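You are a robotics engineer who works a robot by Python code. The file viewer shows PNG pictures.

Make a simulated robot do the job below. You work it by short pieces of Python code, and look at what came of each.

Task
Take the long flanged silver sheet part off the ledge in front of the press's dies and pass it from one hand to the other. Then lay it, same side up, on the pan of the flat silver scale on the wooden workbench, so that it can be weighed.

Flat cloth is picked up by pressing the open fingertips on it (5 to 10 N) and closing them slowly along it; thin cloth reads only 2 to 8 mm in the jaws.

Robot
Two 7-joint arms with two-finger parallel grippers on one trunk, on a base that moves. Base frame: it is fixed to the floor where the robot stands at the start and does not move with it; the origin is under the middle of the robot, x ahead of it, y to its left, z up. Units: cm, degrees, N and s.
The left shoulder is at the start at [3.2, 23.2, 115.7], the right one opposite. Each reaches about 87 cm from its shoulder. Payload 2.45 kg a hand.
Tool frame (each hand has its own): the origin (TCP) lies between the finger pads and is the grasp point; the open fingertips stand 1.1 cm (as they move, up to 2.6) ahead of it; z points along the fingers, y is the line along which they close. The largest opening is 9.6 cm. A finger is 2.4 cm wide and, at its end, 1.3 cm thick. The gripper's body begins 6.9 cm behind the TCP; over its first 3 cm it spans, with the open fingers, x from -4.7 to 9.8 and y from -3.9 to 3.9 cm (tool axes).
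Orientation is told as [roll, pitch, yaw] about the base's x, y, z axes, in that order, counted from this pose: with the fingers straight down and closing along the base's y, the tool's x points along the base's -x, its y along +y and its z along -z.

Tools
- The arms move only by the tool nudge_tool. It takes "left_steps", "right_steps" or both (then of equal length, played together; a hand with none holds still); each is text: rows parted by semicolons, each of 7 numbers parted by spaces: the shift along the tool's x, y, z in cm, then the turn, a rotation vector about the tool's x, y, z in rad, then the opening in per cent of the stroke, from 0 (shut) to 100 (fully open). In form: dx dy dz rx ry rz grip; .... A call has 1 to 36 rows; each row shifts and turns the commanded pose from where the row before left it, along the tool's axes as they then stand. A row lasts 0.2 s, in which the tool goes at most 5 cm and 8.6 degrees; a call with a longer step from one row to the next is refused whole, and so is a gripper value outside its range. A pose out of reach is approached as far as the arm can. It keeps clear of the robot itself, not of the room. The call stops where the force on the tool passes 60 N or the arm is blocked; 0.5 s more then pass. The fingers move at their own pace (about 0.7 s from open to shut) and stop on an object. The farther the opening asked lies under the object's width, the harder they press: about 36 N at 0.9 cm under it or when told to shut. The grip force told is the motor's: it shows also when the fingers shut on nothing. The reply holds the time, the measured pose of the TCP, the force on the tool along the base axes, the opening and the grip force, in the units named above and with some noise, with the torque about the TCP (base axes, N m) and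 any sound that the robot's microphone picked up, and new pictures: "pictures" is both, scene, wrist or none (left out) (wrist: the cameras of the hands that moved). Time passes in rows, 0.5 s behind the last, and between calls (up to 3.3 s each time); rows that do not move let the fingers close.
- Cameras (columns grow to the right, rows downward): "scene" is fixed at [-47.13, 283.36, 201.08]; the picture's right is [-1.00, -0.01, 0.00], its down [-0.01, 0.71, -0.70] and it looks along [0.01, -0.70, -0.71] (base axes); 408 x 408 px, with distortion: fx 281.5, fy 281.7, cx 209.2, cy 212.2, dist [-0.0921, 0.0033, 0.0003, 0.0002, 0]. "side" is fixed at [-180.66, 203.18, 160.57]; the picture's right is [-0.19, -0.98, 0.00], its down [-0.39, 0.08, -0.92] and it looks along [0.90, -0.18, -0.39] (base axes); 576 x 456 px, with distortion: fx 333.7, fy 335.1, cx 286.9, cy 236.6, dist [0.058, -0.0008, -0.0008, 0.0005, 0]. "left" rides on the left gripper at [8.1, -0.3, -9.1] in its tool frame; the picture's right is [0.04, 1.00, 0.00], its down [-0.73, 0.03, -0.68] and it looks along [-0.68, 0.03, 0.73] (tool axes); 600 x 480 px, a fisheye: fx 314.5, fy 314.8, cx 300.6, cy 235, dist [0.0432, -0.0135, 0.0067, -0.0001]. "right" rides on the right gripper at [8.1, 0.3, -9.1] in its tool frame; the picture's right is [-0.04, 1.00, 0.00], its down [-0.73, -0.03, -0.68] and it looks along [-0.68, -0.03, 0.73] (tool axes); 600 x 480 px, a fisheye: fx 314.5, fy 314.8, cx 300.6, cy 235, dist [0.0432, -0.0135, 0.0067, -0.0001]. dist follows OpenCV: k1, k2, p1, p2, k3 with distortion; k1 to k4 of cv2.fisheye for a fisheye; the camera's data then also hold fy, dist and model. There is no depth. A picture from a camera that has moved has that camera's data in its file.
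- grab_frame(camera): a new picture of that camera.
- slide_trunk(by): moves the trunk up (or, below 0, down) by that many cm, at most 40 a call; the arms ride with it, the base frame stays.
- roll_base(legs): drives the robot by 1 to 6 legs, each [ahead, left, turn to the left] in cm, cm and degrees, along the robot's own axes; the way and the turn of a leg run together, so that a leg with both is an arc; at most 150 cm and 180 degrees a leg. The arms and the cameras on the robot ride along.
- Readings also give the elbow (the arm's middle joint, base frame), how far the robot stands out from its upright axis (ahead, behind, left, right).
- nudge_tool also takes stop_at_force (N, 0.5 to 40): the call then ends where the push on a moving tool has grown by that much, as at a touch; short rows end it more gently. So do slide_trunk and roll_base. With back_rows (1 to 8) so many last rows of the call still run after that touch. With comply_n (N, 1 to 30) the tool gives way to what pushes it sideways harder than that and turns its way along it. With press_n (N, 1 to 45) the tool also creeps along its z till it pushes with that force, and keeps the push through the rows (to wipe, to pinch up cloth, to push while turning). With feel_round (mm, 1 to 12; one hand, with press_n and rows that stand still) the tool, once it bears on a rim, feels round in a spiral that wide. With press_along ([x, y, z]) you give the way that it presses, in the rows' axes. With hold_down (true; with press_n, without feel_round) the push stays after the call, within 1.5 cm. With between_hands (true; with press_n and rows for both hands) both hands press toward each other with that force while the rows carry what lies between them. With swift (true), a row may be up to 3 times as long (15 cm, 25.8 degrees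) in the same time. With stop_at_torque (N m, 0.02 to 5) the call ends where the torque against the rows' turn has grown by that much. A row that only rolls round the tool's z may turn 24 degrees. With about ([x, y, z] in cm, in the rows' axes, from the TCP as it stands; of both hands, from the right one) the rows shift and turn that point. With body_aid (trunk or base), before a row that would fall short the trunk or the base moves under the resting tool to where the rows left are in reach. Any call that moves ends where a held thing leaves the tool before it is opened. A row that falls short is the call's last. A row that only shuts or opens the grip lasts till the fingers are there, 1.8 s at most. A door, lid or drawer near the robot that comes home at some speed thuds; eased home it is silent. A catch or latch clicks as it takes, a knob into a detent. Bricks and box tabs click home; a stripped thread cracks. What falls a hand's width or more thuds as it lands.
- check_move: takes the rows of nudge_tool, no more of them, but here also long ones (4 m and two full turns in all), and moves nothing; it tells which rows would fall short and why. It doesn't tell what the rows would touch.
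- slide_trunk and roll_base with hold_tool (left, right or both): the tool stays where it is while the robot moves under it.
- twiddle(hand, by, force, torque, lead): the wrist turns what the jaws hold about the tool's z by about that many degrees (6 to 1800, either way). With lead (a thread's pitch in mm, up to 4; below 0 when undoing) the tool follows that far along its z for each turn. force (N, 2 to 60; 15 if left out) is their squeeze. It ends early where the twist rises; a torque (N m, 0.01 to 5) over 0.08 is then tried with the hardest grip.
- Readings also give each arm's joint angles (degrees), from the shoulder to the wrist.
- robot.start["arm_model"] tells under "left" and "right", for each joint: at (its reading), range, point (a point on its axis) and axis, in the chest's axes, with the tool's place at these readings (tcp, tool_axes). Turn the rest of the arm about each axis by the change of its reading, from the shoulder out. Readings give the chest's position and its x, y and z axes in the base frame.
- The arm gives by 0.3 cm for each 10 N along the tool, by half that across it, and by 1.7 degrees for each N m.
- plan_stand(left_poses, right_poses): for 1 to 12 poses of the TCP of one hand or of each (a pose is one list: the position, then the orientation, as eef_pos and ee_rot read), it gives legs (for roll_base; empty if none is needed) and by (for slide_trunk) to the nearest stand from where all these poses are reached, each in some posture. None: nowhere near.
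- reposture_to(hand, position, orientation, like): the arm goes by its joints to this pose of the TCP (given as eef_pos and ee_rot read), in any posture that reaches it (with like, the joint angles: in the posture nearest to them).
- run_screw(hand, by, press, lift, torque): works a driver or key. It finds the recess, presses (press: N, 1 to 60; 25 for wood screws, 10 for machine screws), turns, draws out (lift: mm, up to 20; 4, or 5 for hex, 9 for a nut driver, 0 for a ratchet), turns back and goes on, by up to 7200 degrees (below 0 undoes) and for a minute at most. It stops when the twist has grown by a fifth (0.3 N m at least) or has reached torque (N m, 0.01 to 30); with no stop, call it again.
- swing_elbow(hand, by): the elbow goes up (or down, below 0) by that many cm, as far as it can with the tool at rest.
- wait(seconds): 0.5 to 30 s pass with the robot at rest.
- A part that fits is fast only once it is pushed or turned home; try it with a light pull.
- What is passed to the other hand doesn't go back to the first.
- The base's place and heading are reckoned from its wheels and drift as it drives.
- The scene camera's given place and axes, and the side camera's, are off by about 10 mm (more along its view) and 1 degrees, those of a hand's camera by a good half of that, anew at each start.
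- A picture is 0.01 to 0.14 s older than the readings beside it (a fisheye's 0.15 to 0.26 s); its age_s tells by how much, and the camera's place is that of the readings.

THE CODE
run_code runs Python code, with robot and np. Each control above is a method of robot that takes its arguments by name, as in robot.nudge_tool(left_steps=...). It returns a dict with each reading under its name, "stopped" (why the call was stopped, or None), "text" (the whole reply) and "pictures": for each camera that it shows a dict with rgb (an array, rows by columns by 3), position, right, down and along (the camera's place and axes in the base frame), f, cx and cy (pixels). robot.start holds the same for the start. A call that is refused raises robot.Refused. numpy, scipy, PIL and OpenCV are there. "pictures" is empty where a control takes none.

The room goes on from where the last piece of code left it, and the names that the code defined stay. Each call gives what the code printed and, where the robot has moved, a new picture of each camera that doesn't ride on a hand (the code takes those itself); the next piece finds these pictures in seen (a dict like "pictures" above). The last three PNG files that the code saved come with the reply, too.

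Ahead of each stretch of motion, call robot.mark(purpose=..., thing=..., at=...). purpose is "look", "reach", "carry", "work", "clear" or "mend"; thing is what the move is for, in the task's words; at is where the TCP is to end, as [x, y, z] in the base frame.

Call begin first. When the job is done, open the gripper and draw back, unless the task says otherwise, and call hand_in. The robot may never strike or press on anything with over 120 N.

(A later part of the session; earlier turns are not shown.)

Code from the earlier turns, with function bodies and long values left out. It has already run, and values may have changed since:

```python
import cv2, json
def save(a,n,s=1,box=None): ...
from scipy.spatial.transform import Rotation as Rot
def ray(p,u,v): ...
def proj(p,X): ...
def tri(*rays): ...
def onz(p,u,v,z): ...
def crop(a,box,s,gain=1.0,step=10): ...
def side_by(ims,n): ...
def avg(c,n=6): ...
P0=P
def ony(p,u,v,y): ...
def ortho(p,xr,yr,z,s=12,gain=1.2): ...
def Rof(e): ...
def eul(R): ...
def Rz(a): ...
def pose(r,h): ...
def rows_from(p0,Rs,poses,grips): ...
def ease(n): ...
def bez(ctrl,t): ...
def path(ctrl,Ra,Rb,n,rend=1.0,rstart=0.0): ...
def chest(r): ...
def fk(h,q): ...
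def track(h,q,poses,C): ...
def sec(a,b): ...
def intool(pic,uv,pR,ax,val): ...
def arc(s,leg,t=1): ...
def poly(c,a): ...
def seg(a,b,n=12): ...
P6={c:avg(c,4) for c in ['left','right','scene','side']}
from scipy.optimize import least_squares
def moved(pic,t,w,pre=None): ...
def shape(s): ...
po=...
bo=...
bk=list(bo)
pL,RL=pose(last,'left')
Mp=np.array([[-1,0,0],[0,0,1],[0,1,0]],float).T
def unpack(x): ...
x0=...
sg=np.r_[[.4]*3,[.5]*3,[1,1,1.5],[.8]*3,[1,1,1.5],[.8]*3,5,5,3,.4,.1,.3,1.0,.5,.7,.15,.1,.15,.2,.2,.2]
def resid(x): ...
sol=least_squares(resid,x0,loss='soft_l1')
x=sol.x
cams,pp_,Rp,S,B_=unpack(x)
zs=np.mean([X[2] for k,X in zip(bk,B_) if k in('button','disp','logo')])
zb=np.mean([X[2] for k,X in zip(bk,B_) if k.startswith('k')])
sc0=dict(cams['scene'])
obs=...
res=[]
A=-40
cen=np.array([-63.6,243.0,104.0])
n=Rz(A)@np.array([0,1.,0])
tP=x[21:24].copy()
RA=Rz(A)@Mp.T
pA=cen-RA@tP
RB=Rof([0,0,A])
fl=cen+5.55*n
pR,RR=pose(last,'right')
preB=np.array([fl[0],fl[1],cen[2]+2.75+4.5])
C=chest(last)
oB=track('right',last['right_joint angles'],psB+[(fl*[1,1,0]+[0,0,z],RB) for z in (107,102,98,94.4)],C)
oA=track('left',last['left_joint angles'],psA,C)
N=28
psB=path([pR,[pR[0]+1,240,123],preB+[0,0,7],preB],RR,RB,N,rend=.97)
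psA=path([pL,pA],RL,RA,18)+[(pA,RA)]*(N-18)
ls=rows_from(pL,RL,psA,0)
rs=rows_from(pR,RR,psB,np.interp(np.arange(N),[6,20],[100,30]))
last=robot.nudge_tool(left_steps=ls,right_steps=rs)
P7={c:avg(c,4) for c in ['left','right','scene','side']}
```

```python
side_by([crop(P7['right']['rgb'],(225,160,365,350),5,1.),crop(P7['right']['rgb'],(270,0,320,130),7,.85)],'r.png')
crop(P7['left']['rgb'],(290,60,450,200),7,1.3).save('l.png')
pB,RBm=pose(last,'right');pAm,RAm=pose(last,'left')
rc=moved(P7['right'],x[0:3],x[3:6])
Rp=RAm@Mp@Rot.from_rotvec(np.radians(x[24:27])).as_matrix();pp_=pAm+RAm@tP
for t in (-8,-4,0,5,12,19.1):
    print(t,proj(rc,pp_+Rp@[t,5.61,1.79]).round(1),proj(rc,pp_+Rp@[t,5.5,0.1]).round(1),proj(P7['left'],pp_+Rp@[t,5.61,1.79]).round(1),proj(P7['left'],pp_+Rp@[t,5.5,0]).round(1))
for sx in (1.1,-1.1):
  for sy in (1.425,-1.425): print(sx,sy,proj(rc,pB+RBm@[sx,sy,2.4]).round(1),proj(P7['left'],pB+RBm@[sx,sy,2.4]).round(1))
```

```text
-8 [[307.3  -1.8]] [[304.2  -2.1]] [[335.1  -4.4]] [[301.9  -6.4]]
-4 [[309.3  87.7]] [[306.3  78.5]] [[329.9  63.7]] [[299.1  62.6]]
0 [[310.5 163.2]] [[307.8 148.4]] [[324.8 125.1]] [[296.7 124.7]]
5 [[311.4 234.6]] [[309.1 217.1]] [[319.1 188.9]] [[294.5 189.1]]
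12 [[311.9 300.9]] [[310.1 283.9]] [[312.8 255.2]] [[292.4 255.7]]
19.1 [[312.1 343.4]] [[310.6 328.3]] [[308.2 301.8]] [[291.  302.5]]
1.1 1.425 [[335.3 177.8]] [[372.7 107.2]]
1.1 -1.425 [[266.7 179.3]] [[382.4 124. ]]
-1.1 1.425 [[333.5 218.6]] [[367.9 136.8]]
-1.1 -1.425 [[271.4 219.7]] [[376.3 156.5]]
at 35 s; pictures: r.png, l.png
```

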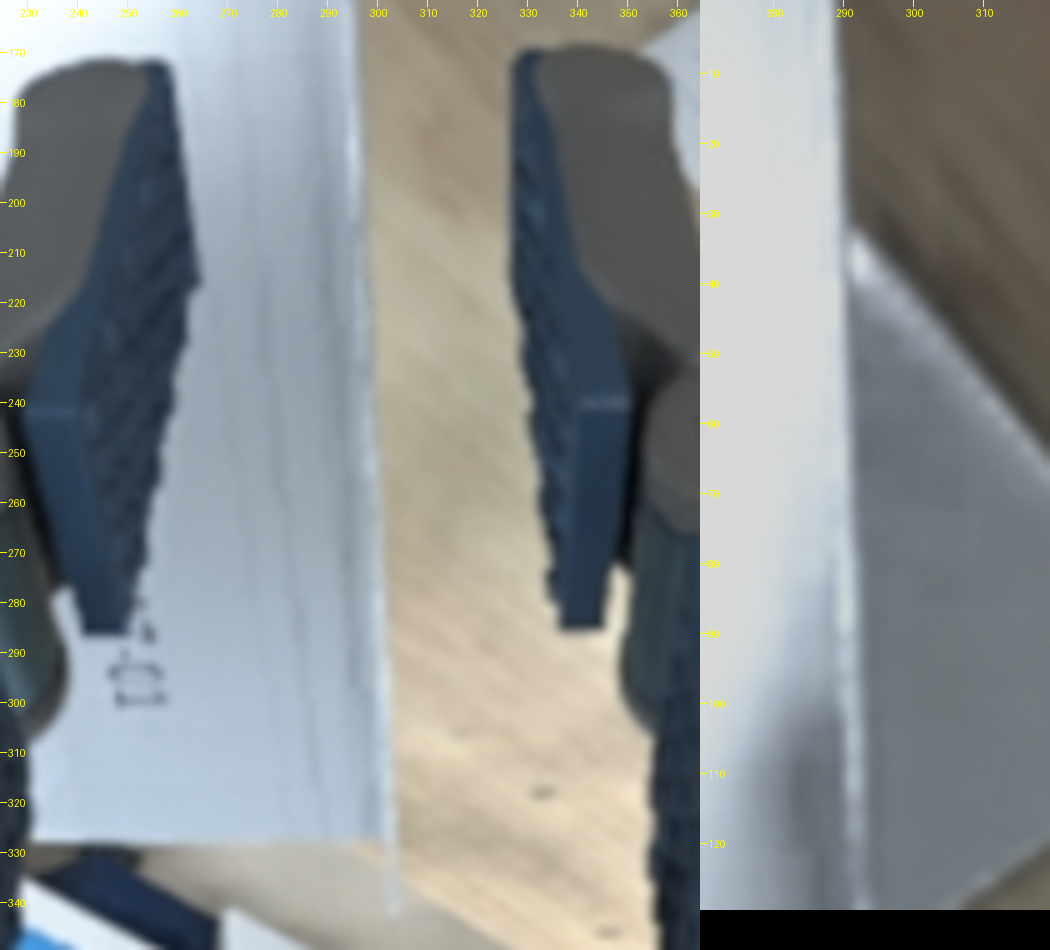

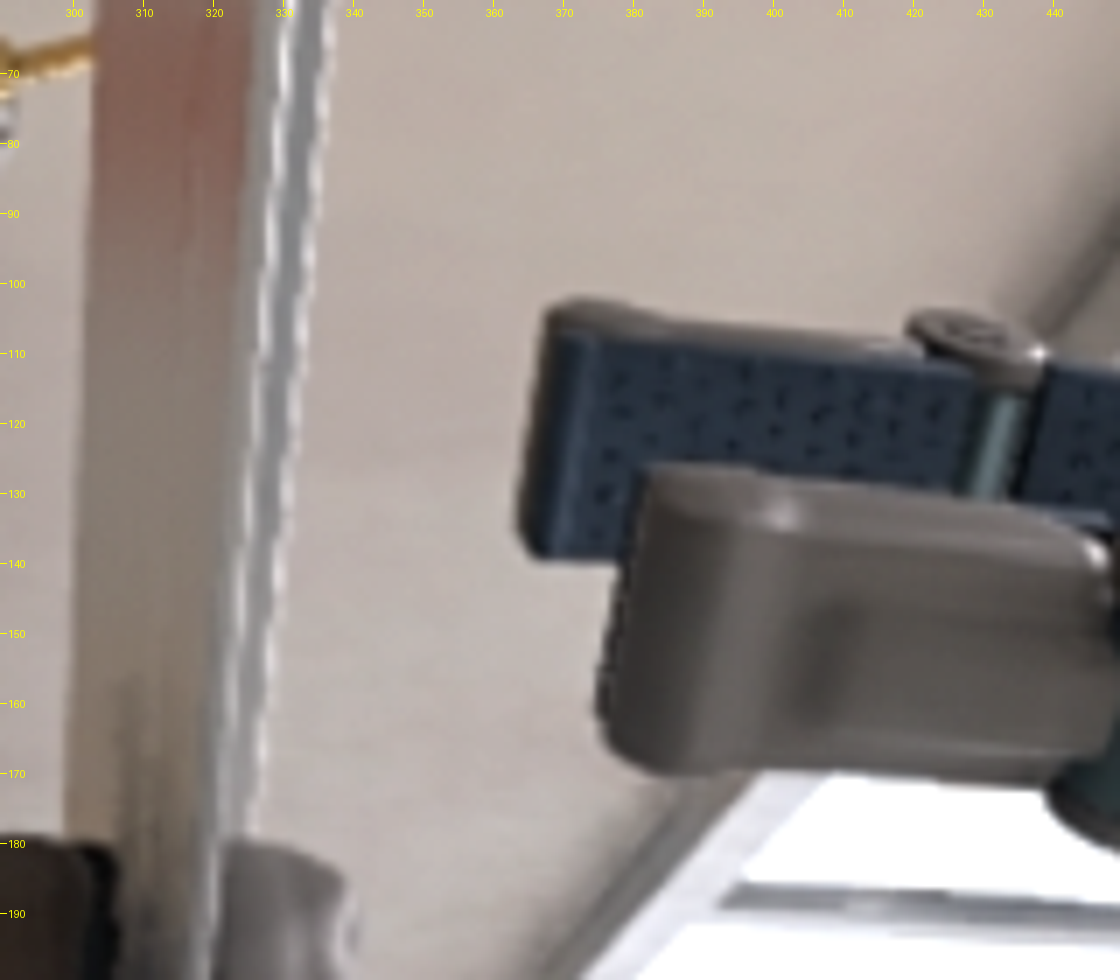

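```python
pads={(1,-1,0):(258.5,172),(1,1,0):(327,169.7),(-1,-1,0):(264.5,217),(-1,1,0):(326.5,215.5),(1,-1,1):(239.5,242),(1,1,1):(340.5,240),(-1,-1,1):(250,286.5),(-1,1,1):(336,285.5)}
def rs_(y):
    c=moved(P7['right'],y[:3],y[3:6]);r=[y[:3]/.4,(y[3:6]-[0,0,0])/.5,[(y[6]-1.15)/.1,(y[7]-2.4)/.15,(y[8]+1.9)/.5,(y[9]-1.425)/.05,(y[10]-1.5)/.15]]
    for (a,b,k),uv in pads.items(): r.append((proj(c,pB+RBm@[a*y[6],b*y[9+k],y[7+k]])[0]-uv)/.7)
    # far bench marks tie down the camera's turn
    for k,uv in {'stamp':(501,98),'marker':(464.5,269)}.items(): r.append((proj(c,B_[bk.index(k)])[0]-uv)/4)
    return np.concatenate(r)
s2=least_squares(rs_,np.r_[np.zeros(6),1.15,2.4,-1.9,1.425,1.5],loss='soft_l1');y=s2.x;print(y.round(2),s2.fun[11:].round(1))
rc=moved(P7['right'],y[:3],y[3:6])
for uv in [(288.5,10),(290,70),(291.8,120),(295.5,175),(300.5,280),(303.3,341)]:
    print(uv,intool(rc,uv,(pB,RBm),2,5.25).round(2))
print('end root',intool(rc,(301,327.7),(pB,RBm),2,7.05).round(2))
print('A finger',intool(rc,(176,165),(pB,RBm),2,6.0).round(2), RBm.T@(pAm-pB))
```

```text
[ 0.33  0.02  0.06 -0.54 -0.06 -0.43  1.21  2.36 -1.78  1.44  1.62] [ -0.1   0.7   0.1   1.2  -0.   -0.9  -0.6  -0.9  -0.2  -0.6  -0.4  -0.7   0.6   0.9   0.8   0.6   0.6  -0.5 -20.8   2.9]
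(288.5, 10) [7.42 0.04 5.25]
(290, 70) [ 4.76 -0.03  5.25]
(291.8, 120) [ 2.32 -0.06  5.25]
(295.5, 175) [-0.82 -0.02  5.25]
(300.5, 280) [-9.66 -0.06  5.25]
(303.3, 341) [-19.14  -0.12   5.25]
end root [-19.69  -0.37   7.05]
A finger [-0.22 -6.84  6.  ] [-0.19410381 -9.52631999  7.12032661]
at 35 s; pictures: none, as the robot has not moved
```

```python
gB=preB-[0,0,4.2]
robot.mark(purpose='reach',thing='long flanged silver sheet part',at=gB.round(1).tolist())
ps=path([preB,gB],RB,RB,5)+[(gB,RB)]*5
last=robot.nudge_tool(right_steps=rows_from(preB,RB,ps,[30,30,30,26,22,14,6,0,0,0]))
print(last['text'])
P8={c:avg(c,3) for c in ['left','right','side']}
save(P8['right']['rgb'],'r.png',1.8);crop(P8['left']['rgb'],(270,60,430,200),7,1.3).save('l.png')
crop(P8['side']['rgb'],(20,220,160,320),7,1.2).save('s.png')
```

```text
t: 37.8
left_eef_pos: [-66.21, 239.62, 104.26]
left_ee_rot: [90.1, 0.0, -39.9]
left_ft_force: [0.1, 0.1, -4.0]
left_mean force: [0.11, -0.11, -4.39]
left_ft_torque: [-0.17, 0.13, 0.07]
left_gripper_width: 0.12
left_gripper_force: 32.8
left_joint angles: [102.8, 14.1, -121.3, 114.4, -20.8, -63.1, 34.4]
left_elbow: [-106.72, 224.11, 120.39]
right_eef_pos: [-60.19, 247.04, 107.08]
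right_ee_rot: [-0.4, 0.1, -39.8]
right_ft_force: [-0.7, 0.1, -0.2]
right_mean force: [-0.21, 0.36, -0.2]
right_ft_torque: [-0.01, 0.02, -0.05]
right_gripper_width: 0.12
right_gripper_force: 32.0
right_joint angles: [117.8, 26.0, -113.4, 70.6, -64.9, 86.6, -10.6]
right_elbow: [-42.01, 220.62, 128.69]
right joints allow a turn about the tool's z of: [190.0, -160.0]
trunk travel left (down, up): [-33.1, 23.6]
robot x, y, heading: [-77.96, 187.37, 90.1]
stands out: [67.8, 30.6, 36.0, 44.0]
chest position: [-77.52, 189.14, 116.31]
chest axes: [[-0.0067, 0.9983, -0.0577], [-1.0, -0.0066, 0.0012], [0.0008, 0.0577, 0.9983]]
at 38 s; pictures: scene, side, r.png, l.png, s.png
```

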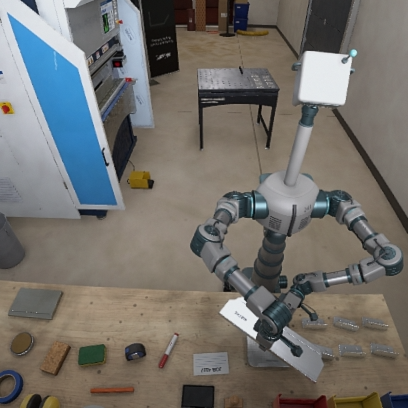

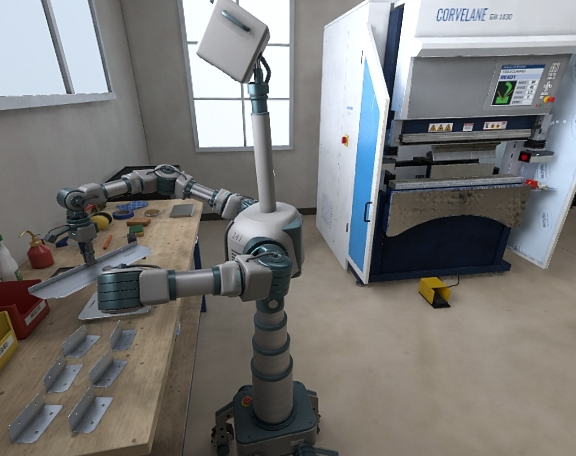

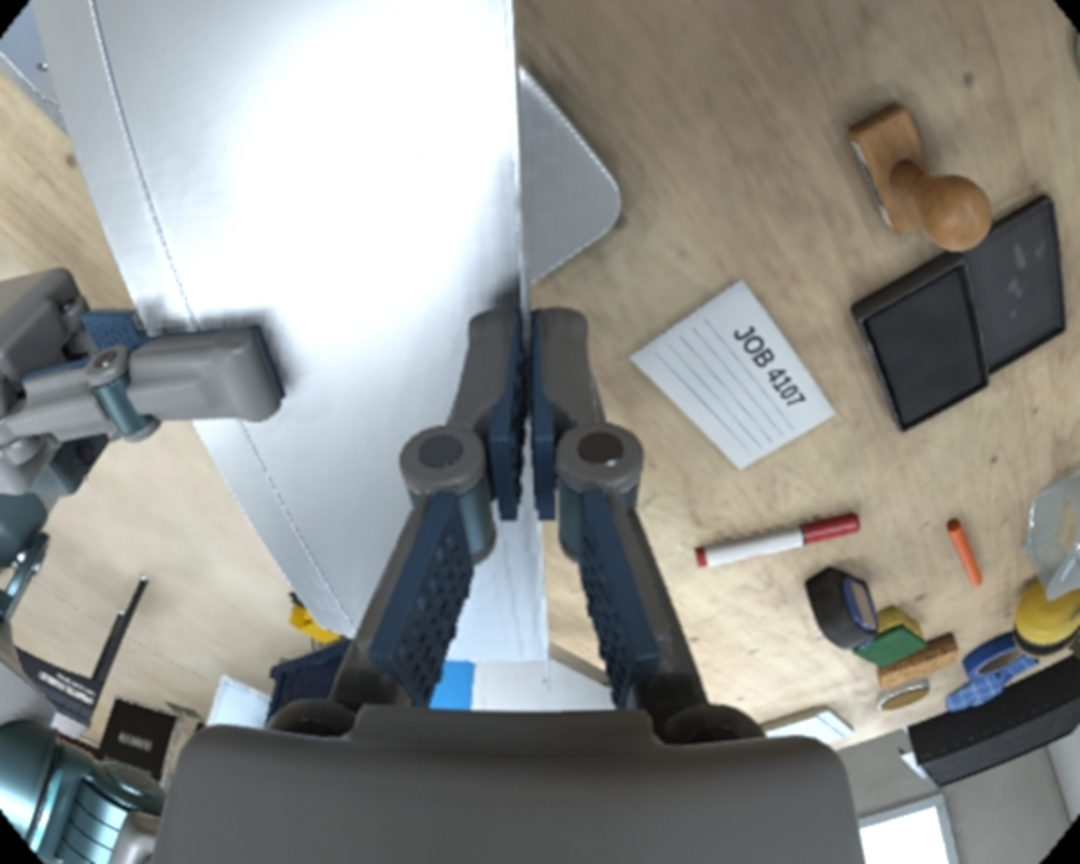

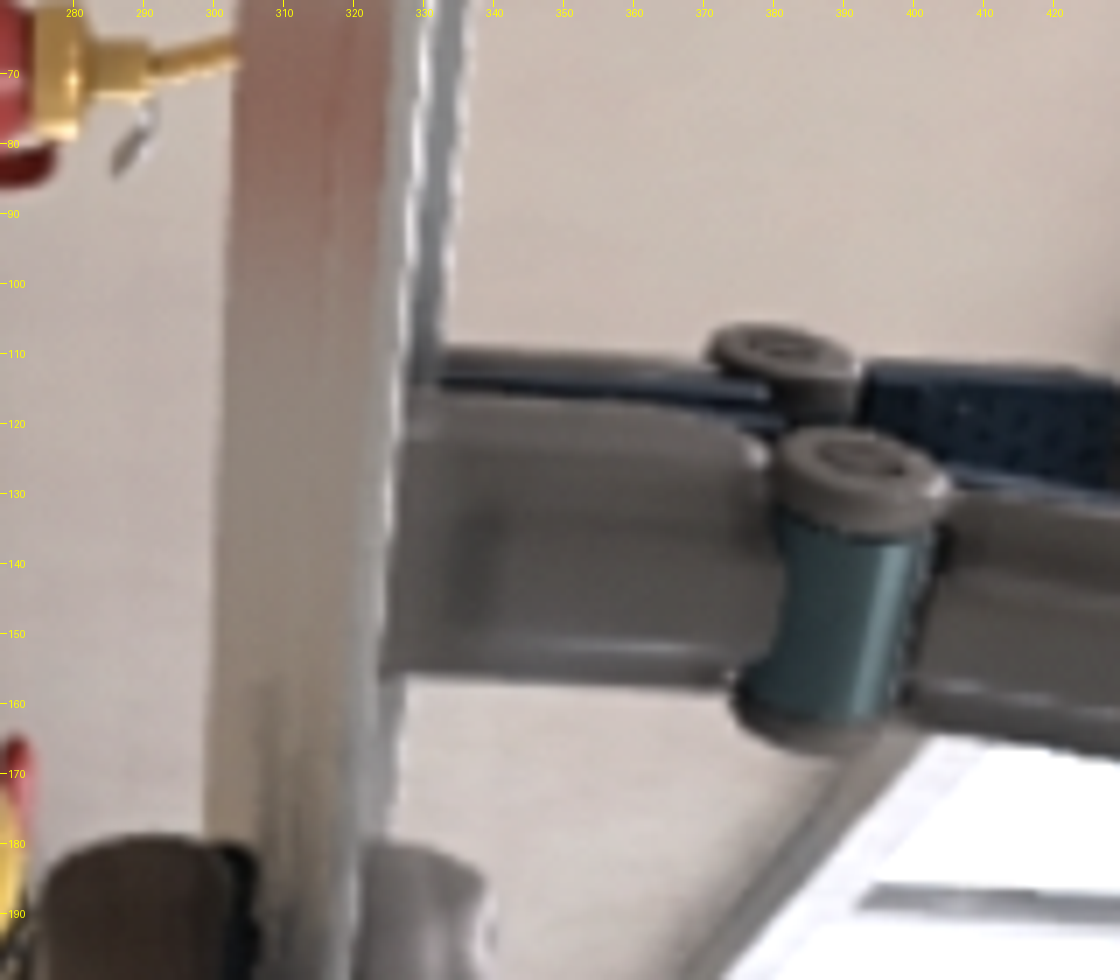

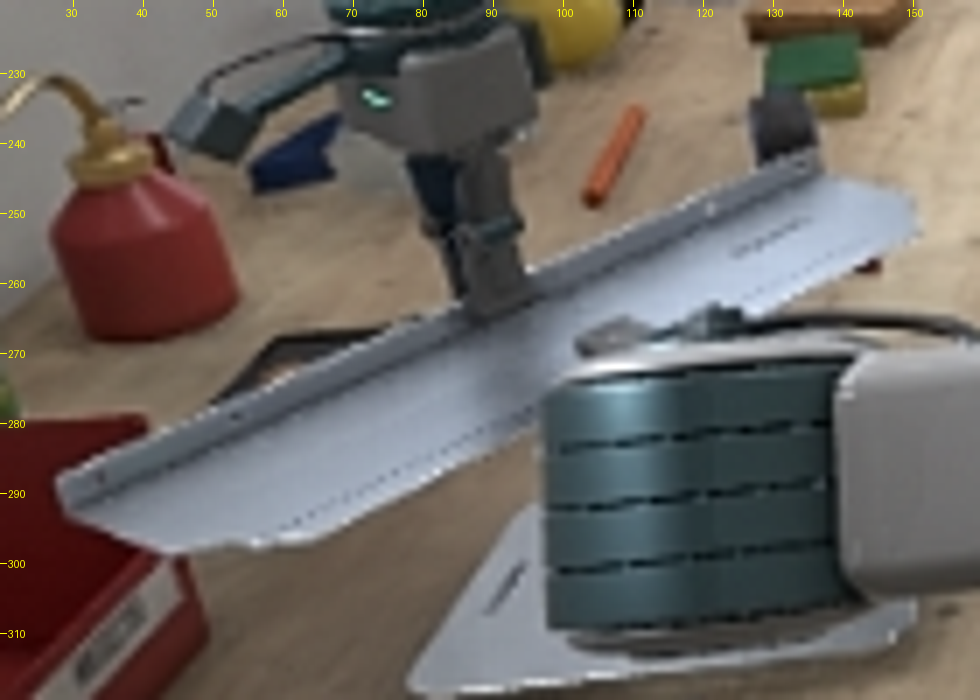

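```python
robot.mark(purpose='clear',thing='long flanged silver sheet part',at=pA.round(1).tolist())
last=robot.nudge_tool(left_steps=rows_from(pA,RA,[(pA,RA)]*5,[8,18,30,42,42]))
print(last['text'])
P9={c:avg(c,3) for c in ['left','right','side']}
save(P9['right']['rgb'],'r.png',1.5);save(P9['left']['rgb'],'l.png',1.8)
crop(P9['side']['rgb'],(20,220,160,320),7,1.2).save('s.png')
```

```text
t: 39.4
left_eef_pos: [-66.18, 239.64, 104.29]
left_ee_rot: [90.0, -0.4, -39.9]
left_ft_force: [-0.5, -0.4, 0.1]
left_mean force: [0.12, 0.04, -0.87]
left_ft_torque: [0.01, -0.02, -0.02]
left_gripper_width: 4.07
left_gripper_force: 0.0
left_joint angles: [102.7, 14.1, -121.1, 114.4, -20.6, -63.0, 34.5]
left_elbow: [-107.27, 224.1, 120.31]
right_eef_pos: [-60.21, 247.17, 106.98]
right_ee_rot: [-0.1, 0.1, -39.6]
right_ft_force: [0.0, 1.0, 0.4]
right_mean force: [-0.01, 0.21, -0.21]
right_ft_torque: [0.15, -0.14, -0.01]
right_gripper_width: 0.12
right_gripper_force: 32.4
right_joint angles: [117.9, 26.1, -113.6, 71.0, -65.3, 86.3, -10.4]
right_elbow: [-42.01, 220.62, 128.69]
left joints allow a turn about the tool's z of: [240.0, -280.0]
trunk travel left (down, up): [-33.1, 23.6]
robot x, y, heading: [-77.96, 187.37, 90.1]
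stands out: [67.7, 30.6, 36.0, 44.0]
chest position: [-77.52, 189.13, 116.31]
chest axes: [[-0.0067, 0.9983, -0.0577], [-1.0, -0.0066, 0.0012], [0.0008, 0.0577, 0.9983]]
at 39 s; pictures: scene, side, r.png, l.png, s.png
```

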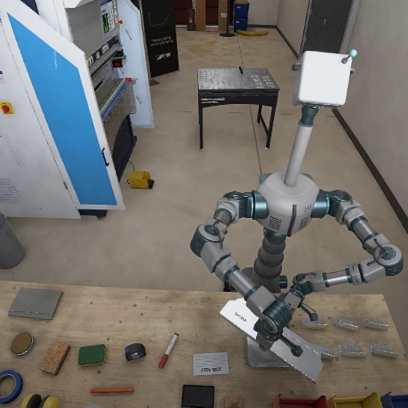

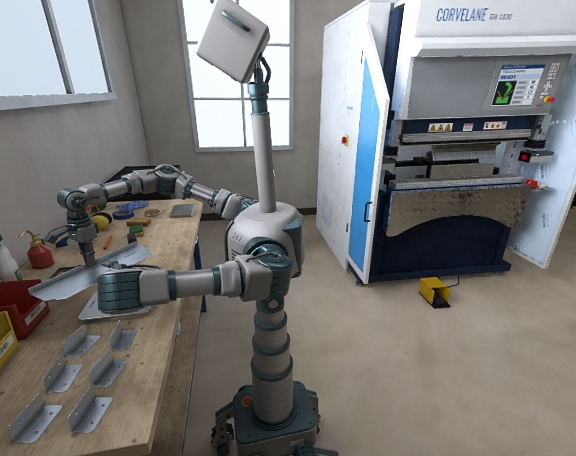

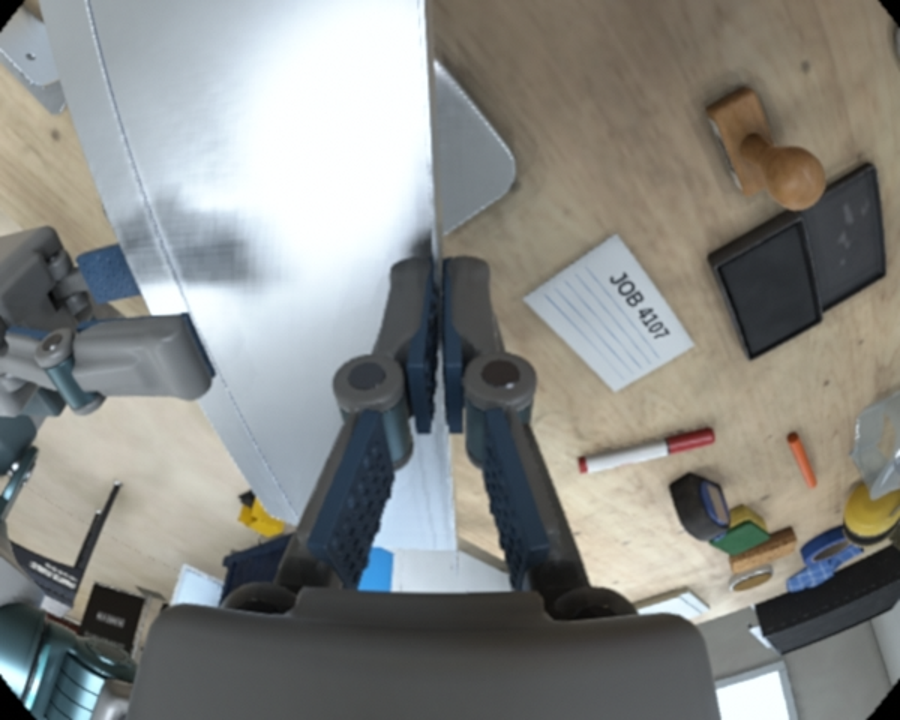

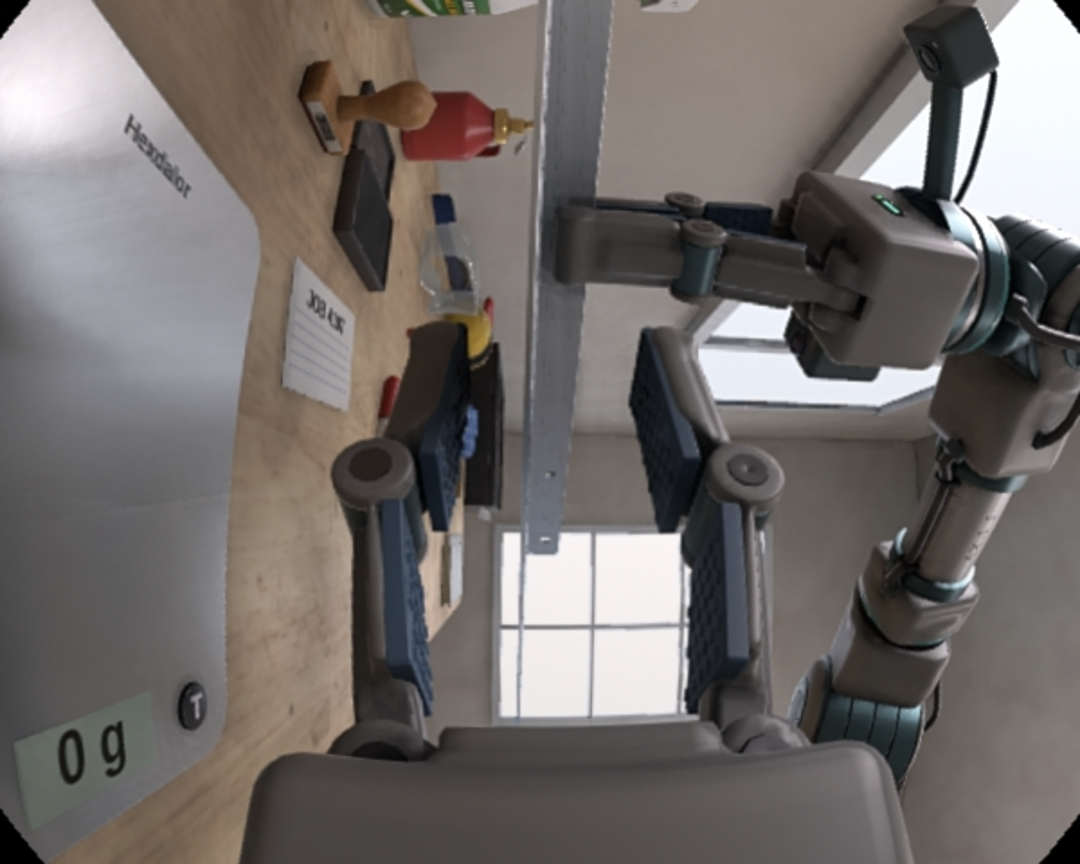

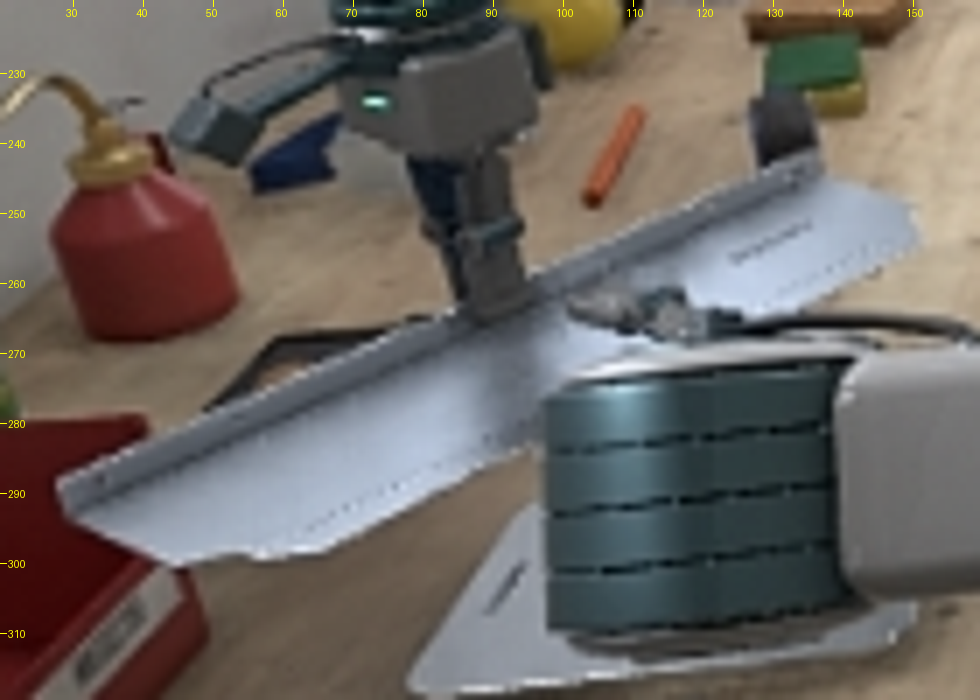

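```python
P9['scene']=avg('scene',4)
side_by([crop(P9['scene']['rgb'],(210,285,260,330),10,1.),crop(P9['scene']['rgb'],(290,340,340,395),10,1.1)],'l.png')
sc=dict(cams['scene']);sc['rgb']=P9['scene']['rgb'];sd=dict(cams['side'])
for k,(a,b) in {'Rtop':((218.7,312.3),(136.3,241.7)),'Ltop':((315,381.5),(27.5,288.3)),'Lnotch':((323.3,364.7),(45,300.3)),'Lnear':((319.5,349),(63.5,299))}.items():
    X,e=tri(ray(sc,*a),ray(sd,*b));print(k,X.round(1),np.round(e,2))
pB,RBm=pose(last,'right');c_=pB-5.55*RBm[:,1];print(c_,poly(c_[:2],-39.7).round(1))
def clear(c,a): 
    pl_=poly(c,a);return {k:round(min(-cv2.pointPolygonTest(pl_,(float(x_),float(y_)),True) for x_,y_ in v),1) for k,v in obs.items()}
print(clear(c_[:2],-39.7),clear(c_[:2]+[.2,.3],-39.7))
zA=RA[:,2];restA=np.array([-81,232.5,109.])
psA=path([pA,pA-9*zA,pA-9*zA+[-3,1,1],restA],RA,RA,12)
print(robot.check_move(left_steps=rows_from(pA,RA,psA,42))['text'],[ (RA.T@(q-pA)).round(1).tolist() for q,_ in psA])
```

```text
Rtop [-45.7 235.1 105.3] [0.13 0.13]
Ltop [-74.7 259.4 105.7] [0.06 0.06]
Lnotch [-79.4 253.9 103.6] [0.09 0.09]
Lnear [-79.6 248.9 103.5] [0.16 0.16]
[-63.74768473 242.89364724 106.98968656] [[-79.5 248.8]
 [-55.  228.5]
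 [-52.8 229. ]
 [-52.2 229.7]
 [-50.  229.5]
 [-45.5 235. ]
 [-74.9 259.4]
 [-79.4 253.9]
 [-78.8 251.8]
 [-79.4 251.1]]
{'br': 2.2, 'bin': 3.2, 'disp': 2.4, 'btn': 1.0} {'br': 2.6, 'bin': 2.9, 'disp': 2.8, 'btn': 1.4}
every row is in reach [[0.0, 0.0, -0.7], [0.0, 0.0, -1.8], [0.2, 0.1, -3.3], [0.5, 0.2, -5.2], [1.1, 0.5, -7.2], [2.0, 1.0, -9.0], [3.1, 1.7, -10.6], [4.2, 2.5, -12.0], [5.3, 3.4, -13.1], [6.0, 4.0, -13.9], [6.5, 4.5, -14.5], [6.8, 4.8, -14.9]]
at 39 s; pictures: scene, side, l.png
```

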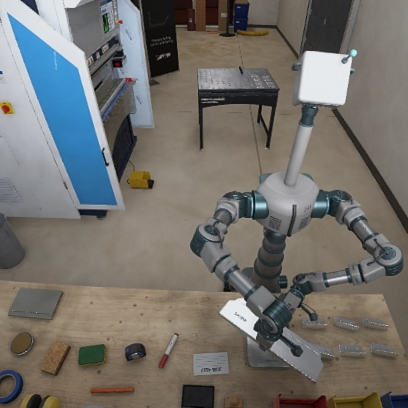

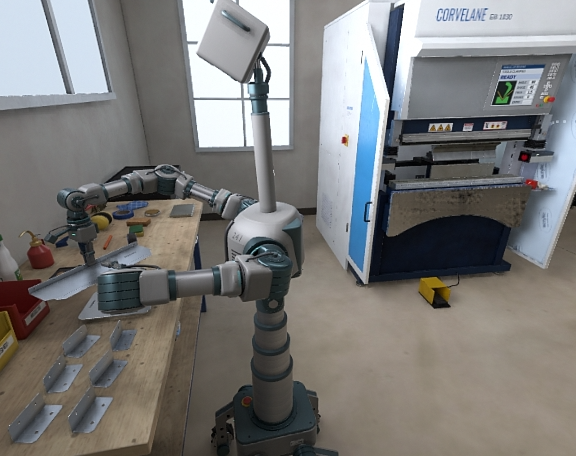

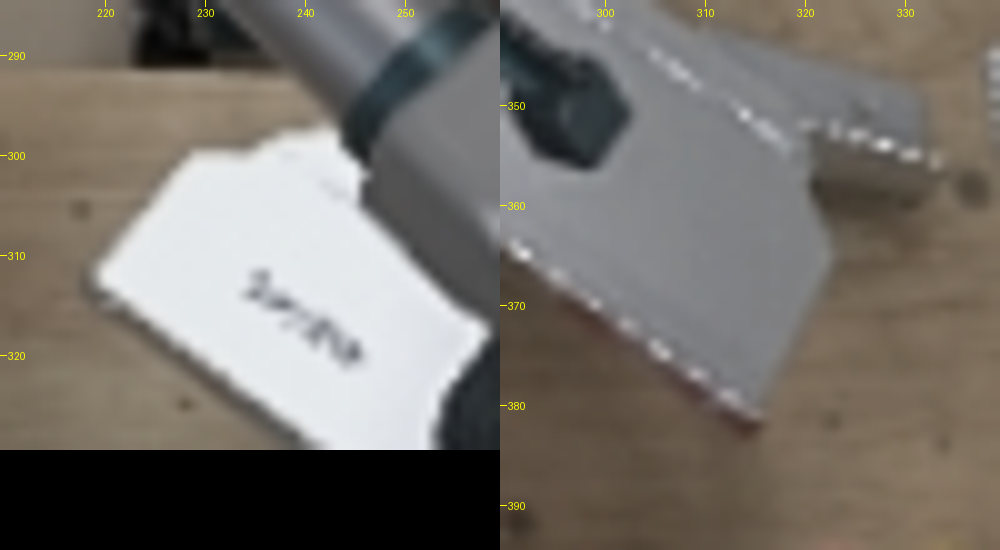

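```python
hov=gB+[.2,.3,96.2-107.0]
psA2=psA+[psA[-1]]*4
psB=[(gB,RB)]*5+path([gB,hov],RB,RB,11)
robot.mark(purpose='carry',thing='long flanged silver sheet part',at=hov.round(1).tolist())
last=robot.nudge_tool(left_steps=rows_from(pA,RA,psA2,np.interp(np.arange(16),[4,12],[42,100])),right_steps=rows_from(gB,RB,psB,0))
print(last['text'])
P10={c:avg(c,3) for c in ['left','right','side','scene']}
save(P10['left']['rgb'],'l.png',1.6)
crop(P10['side']['rgb'],(20,240,180,360),6,1.2).save('s.png')
crop(P10['scene']['rgb'],(200,280,350,408),6,1.).save('r.png')
```

```text
t: 43.8
left_eef_pos: [-81.16, 232.63, 108.88]
left_ee_rot: [90.2, -0.1, -40.0]
left_ft_force: [1.0, 0.0, -0.9]
left_ft_torque: [0.0, 0.02, -0.02]
left_gripper_width: 9.63
left_gripper_force: 0.0
left_joint angles: [112.3, 43.8, -126.1, 141.9, -25.9, -59.1, 29.2]
left_elbow: [-123.2, 215.78, 122.89]
right_eef_pos: [-60.19, 247.58, 96.47]
right_ee_rot: [-0.1, 0.1, -39.6]
right_ft_force: [0.4, -0.2, 1.0]
right_ft_torque: [0.15, -0.15, -0.01]
right_gripper_width: 0.12
right_gripper_force: 32.0
right_joint angles: [110.1, 26.9, -116.7, 73.9, -70.0, 76.5, -8.8]
right_elbow: [-41.69, 221.69, 123.82]
left joints allow a turn about the tool's z of: [220.0, -290.0]
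right joints allow a turn about the tool's z of: [190.0, -160.0]
trunk travel left (down, up): [-32.5, 24.2]
robot x, y, heading: [-77.96, 187.37, 90.1]
stands out: [68.1, 30.5, 53.0, 44.5]
chest position: [-77.69, 189.25, 115.73]
chest axes: [[-0.0066, 0.9981, -0.0613], [-1.0, -0.0066, 0.0], [-0.0004, 0.0613, 0.9981]]
at 44 s; pictures: scene, side, l.png, s.png, r.png
```

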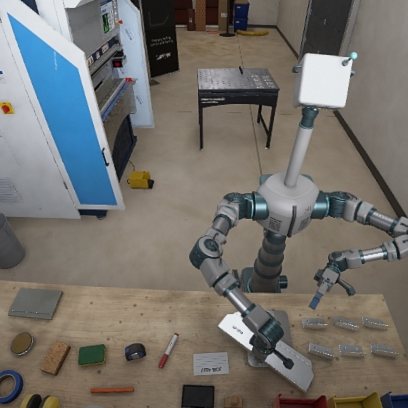

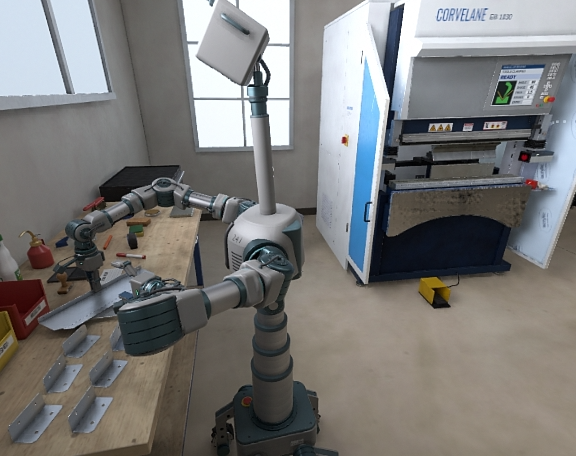

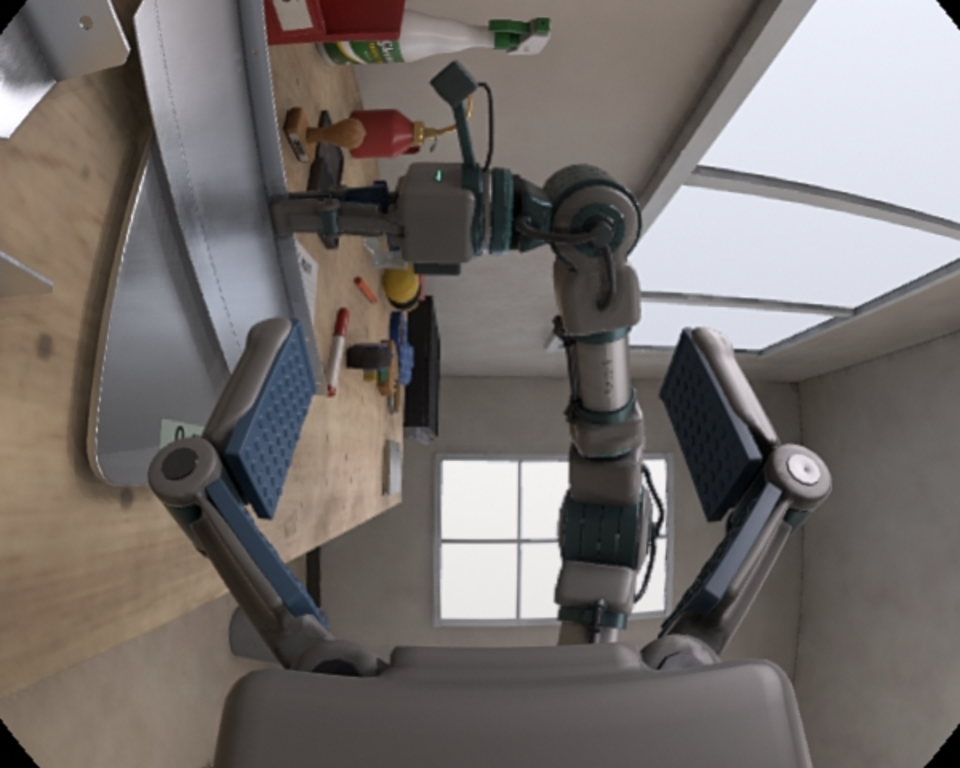

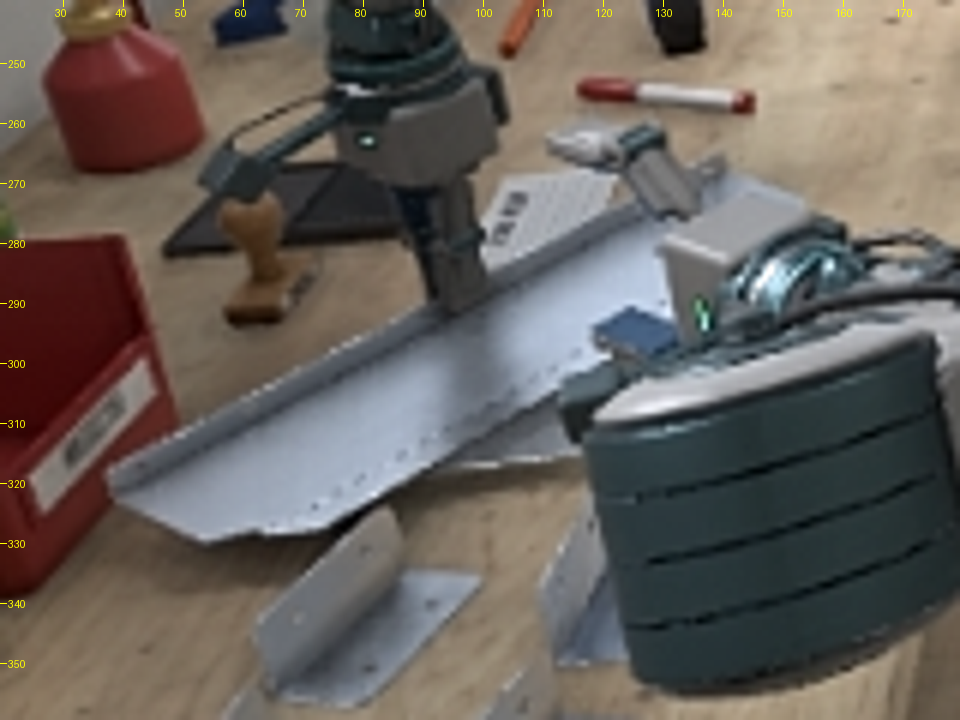

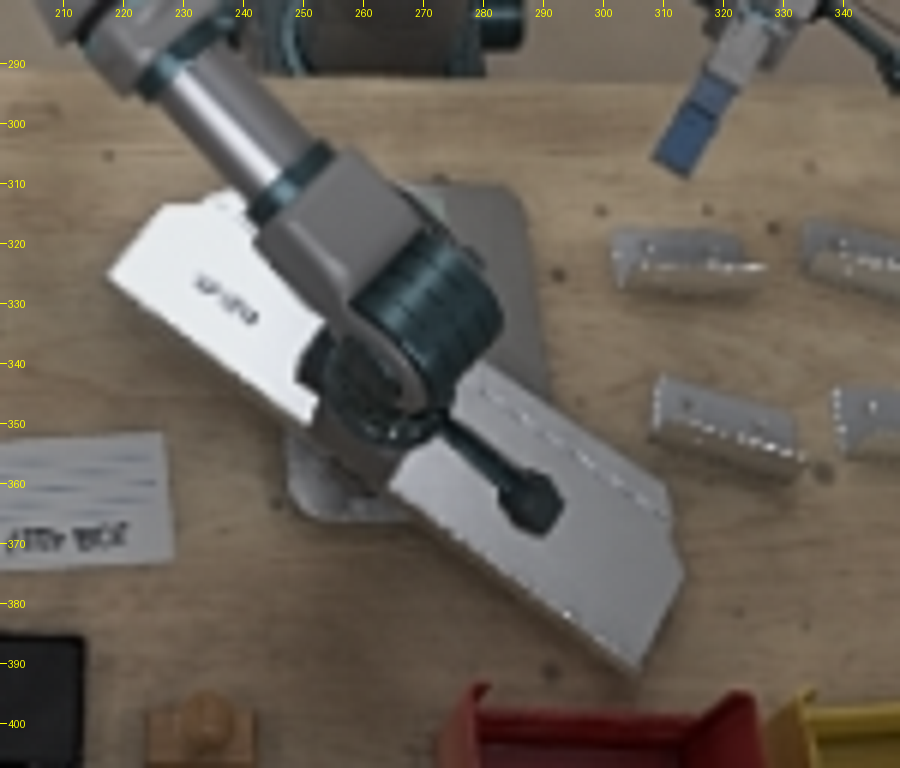

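```python
robot.mark(purpose='carry',thing='long flanged silver sheet part',at=[-60.2,247.6,94.8])
last=robot.nudge_tool(right_steps='; '.join(['0 0 0.3 0 0 0 0']*3+['0 0 0.15 0 0 0 0']*10),stop_at_force=4.5)
print(last['text'])
P11={c:avg(c,3) for c in ['left','right','side']}
crop(P11['left']['rgb'],(40,0,260,320),3,1.3).save('l.png')
save(P11['right']['rgb'],'r.png',1.6)
crop(P11['side']['rgb'],(20,240,180,360),6,1.2).save('s.png')
```

```text
t: 46.5
left_eef_pos: [-81.02, 232.51, 108.84]
left_ee_rot: [90.2, -0.1, -40.0]
left_ft_force: [0.0, -0.1, -0.4]
left_ft_torque: [0.01, -0.03, -0.01]
left_gripper_width: 9.63
left_gripper_force: 0.1
left_joint angles: [112.1, 43.6, -126.0, 141.8, -25.9, -59.2, 29.2]
left_elbow: [-122.89, 216.05, 122.62]
right_eef_pos: [-60.02, 247.55, 94.93]
right_ee_rot: [-0.3, 0.2, -39.6]
right_ft_force: [1.4, -0.2, 1.3]
right_ft_torque: [0.01, 0.04, 0.0]
right_gripper_width: 0.12
right_gripper_force: 32.2
right_joint angles: [108.5, 26.7, -116.8, 73.5, -70.5, 75.4, -9.0]
right_elbow: [-41.76, 221.88, 122.9]
right joints allow a turn about the tool's z of: [190.0, -160.0]
trunk travel left (down, up): [-32.5, 24.1]
robot x, y, heading: [-77.96, 187.36, 90.1]
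stands out: [68.1, 30.5, 52.9, 44.4]
chest position: [-77.72, 188.99, 115.81]
chest axes: [[-0.0066, 0.9981, -0.0606], [-1.0, -0.0066, -0.0001], [-0.0005, 0.0606, 0.9982]]
stopped in row 11 (right hand): the force on the tool changed by as much as was asked; the commanded pose now lies on the row's line, as far along as the tool got
at 46 s; pictures: scene, side, l.png, r.png, s.png
```

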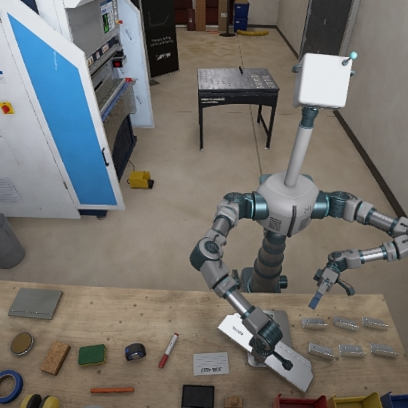

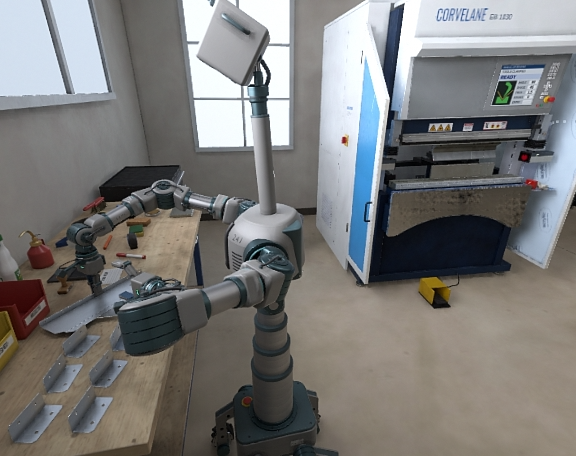

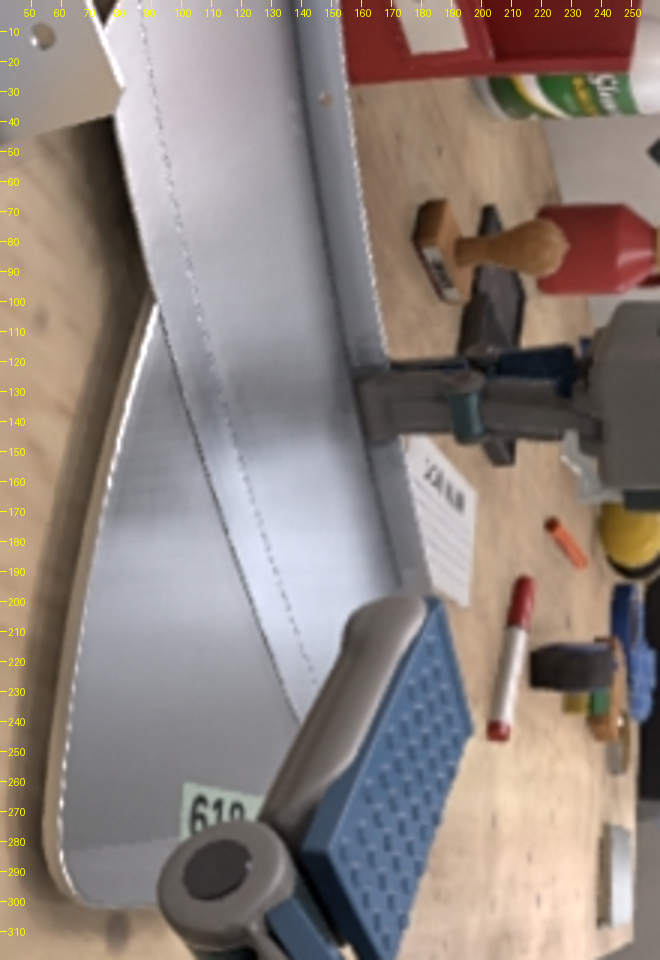

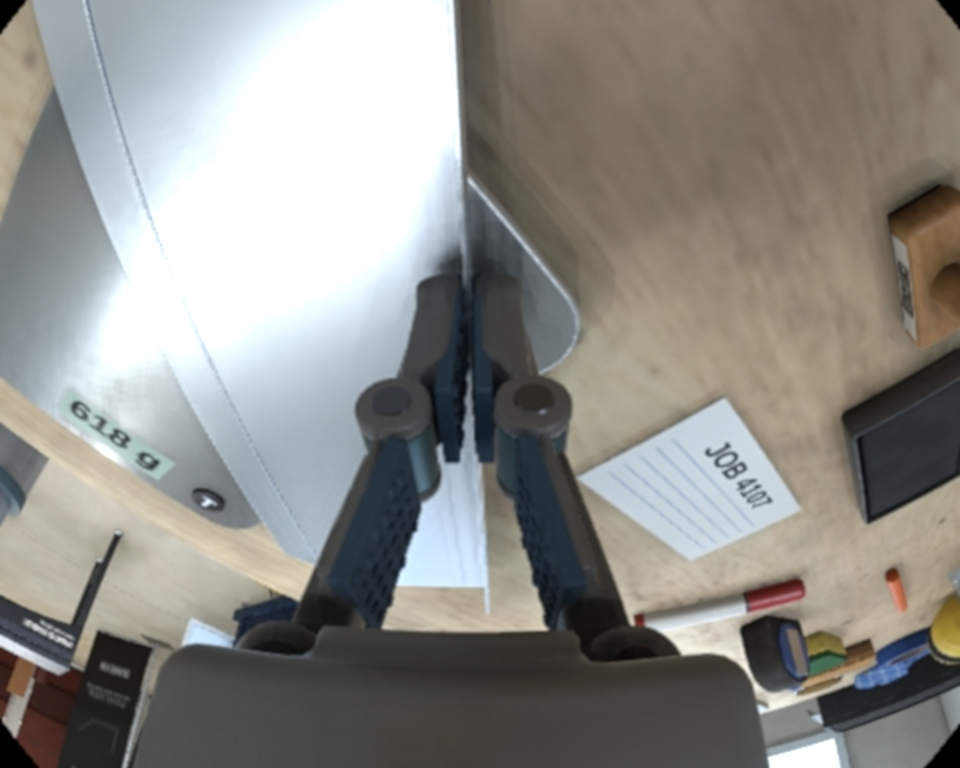

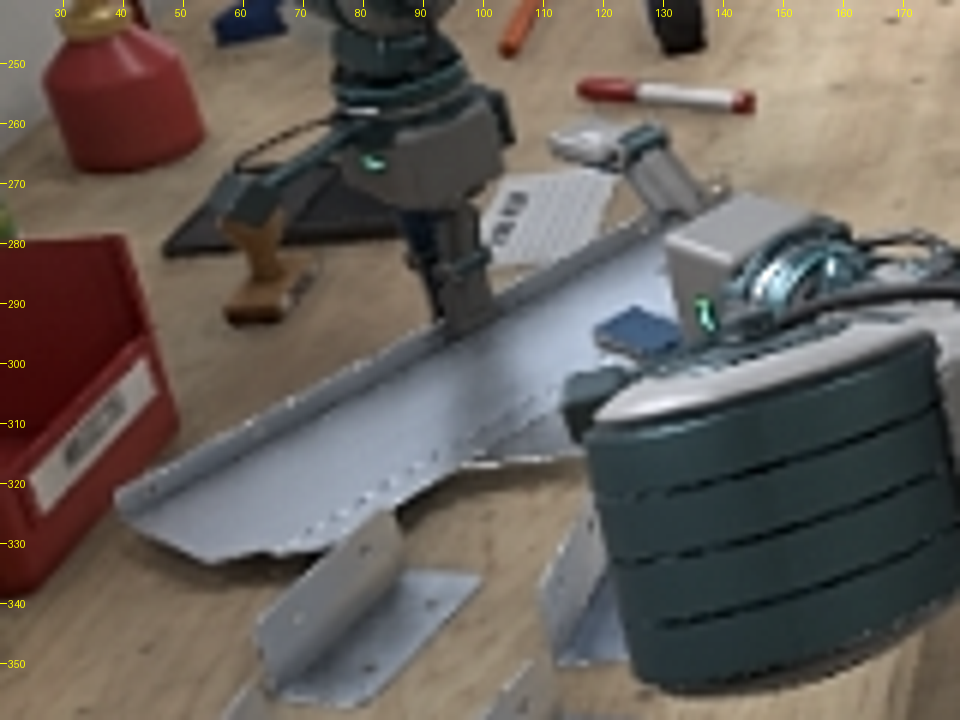

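```python
pB,RBm=pose(last,'right');endB=np.array([-52,238,113.])
ps=[(pB,RBm)]*3+path([pB,pB+[0,0,9],pB+[2,-2,15],endB],RBm,RBm,11)
steps=rows_from(pB,RBm,ps,[8,20,32]+list(np.interp(np.arange(11),[0,8],[40,100])))
print(robot.check_move(right_steps=steps)['text'])
robot.mark(purpose='clear',thing='long flanged silver sheet part',at=endB.tolist())
last=robot.nudge_tool(right_steps=steps)
print(last['text'])
P12={c:avg(c,4) for c in ['left','right','side','scene']}
save(P12['right']['rgb'],'r.png',1.8)
side_by([crop(P12['left']['rgb'],(40,0,260,320),2,1.3),crop(P12['side']['rgb'],(20,240,180,360),5,1.2)],'s.png')
crop(P12['scene']['rgb'],(200,280,350,408),6,1.).save('l.png')
```

```text
every row is in reach
t: 50.8
left_eef_pos: [-80.99, 232.58, 108.8]
left_ee_rot: [90.2, -0.1, -40.0]
left_ft_force: [0.3, 0.7, 0.4]
left_ft_torque: [0.02, 0.02, -0.04]
left_gripper_width: 9.63
left_gripper_force: 0.0
left_joint angles: [112.4, 43.7, -125.9, 141.8, -25.6, -59.1, 29.2]
left_elbow: [-122.89, 216.05, 122.62]
right_eef_pos: [-52.3, 237.93, 112.89]
right_ee_rot: [-0.3, -0.1, -40.1]
right_ft_force: [-0.3, 0.2, 0.1]
right_ft_torque: [0.0, -0.01, -0.06]
right_gripper_width: 9.59
right_gripper_force: 0.1
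right_joint angles: [130.3, 44.7, -112.8, 92.3, -64.3, 93.5, -6.4]
right_elbow: [-32.39, 212.68, 130.39]
right joints allow a turn about the tool's z of: [190.0, -170.0]
trunk travel left (down, up): [-32.5, 24.1]
robot x, y, heading: [-77.96, 187.37, 90.1]
stands out: [58.5, 30.6, 52.9, 53.3]
chest position: [-77.64, 189.18, 115.49]
chest axes: [[-0.0066, 0.9981, -0.0615], [-1.0, -0.0066, 0.0005], [0.0001, 0.0615, 0.9981]]
at 51 s; pictures: scene, side, r.png, s.png, l.png
```

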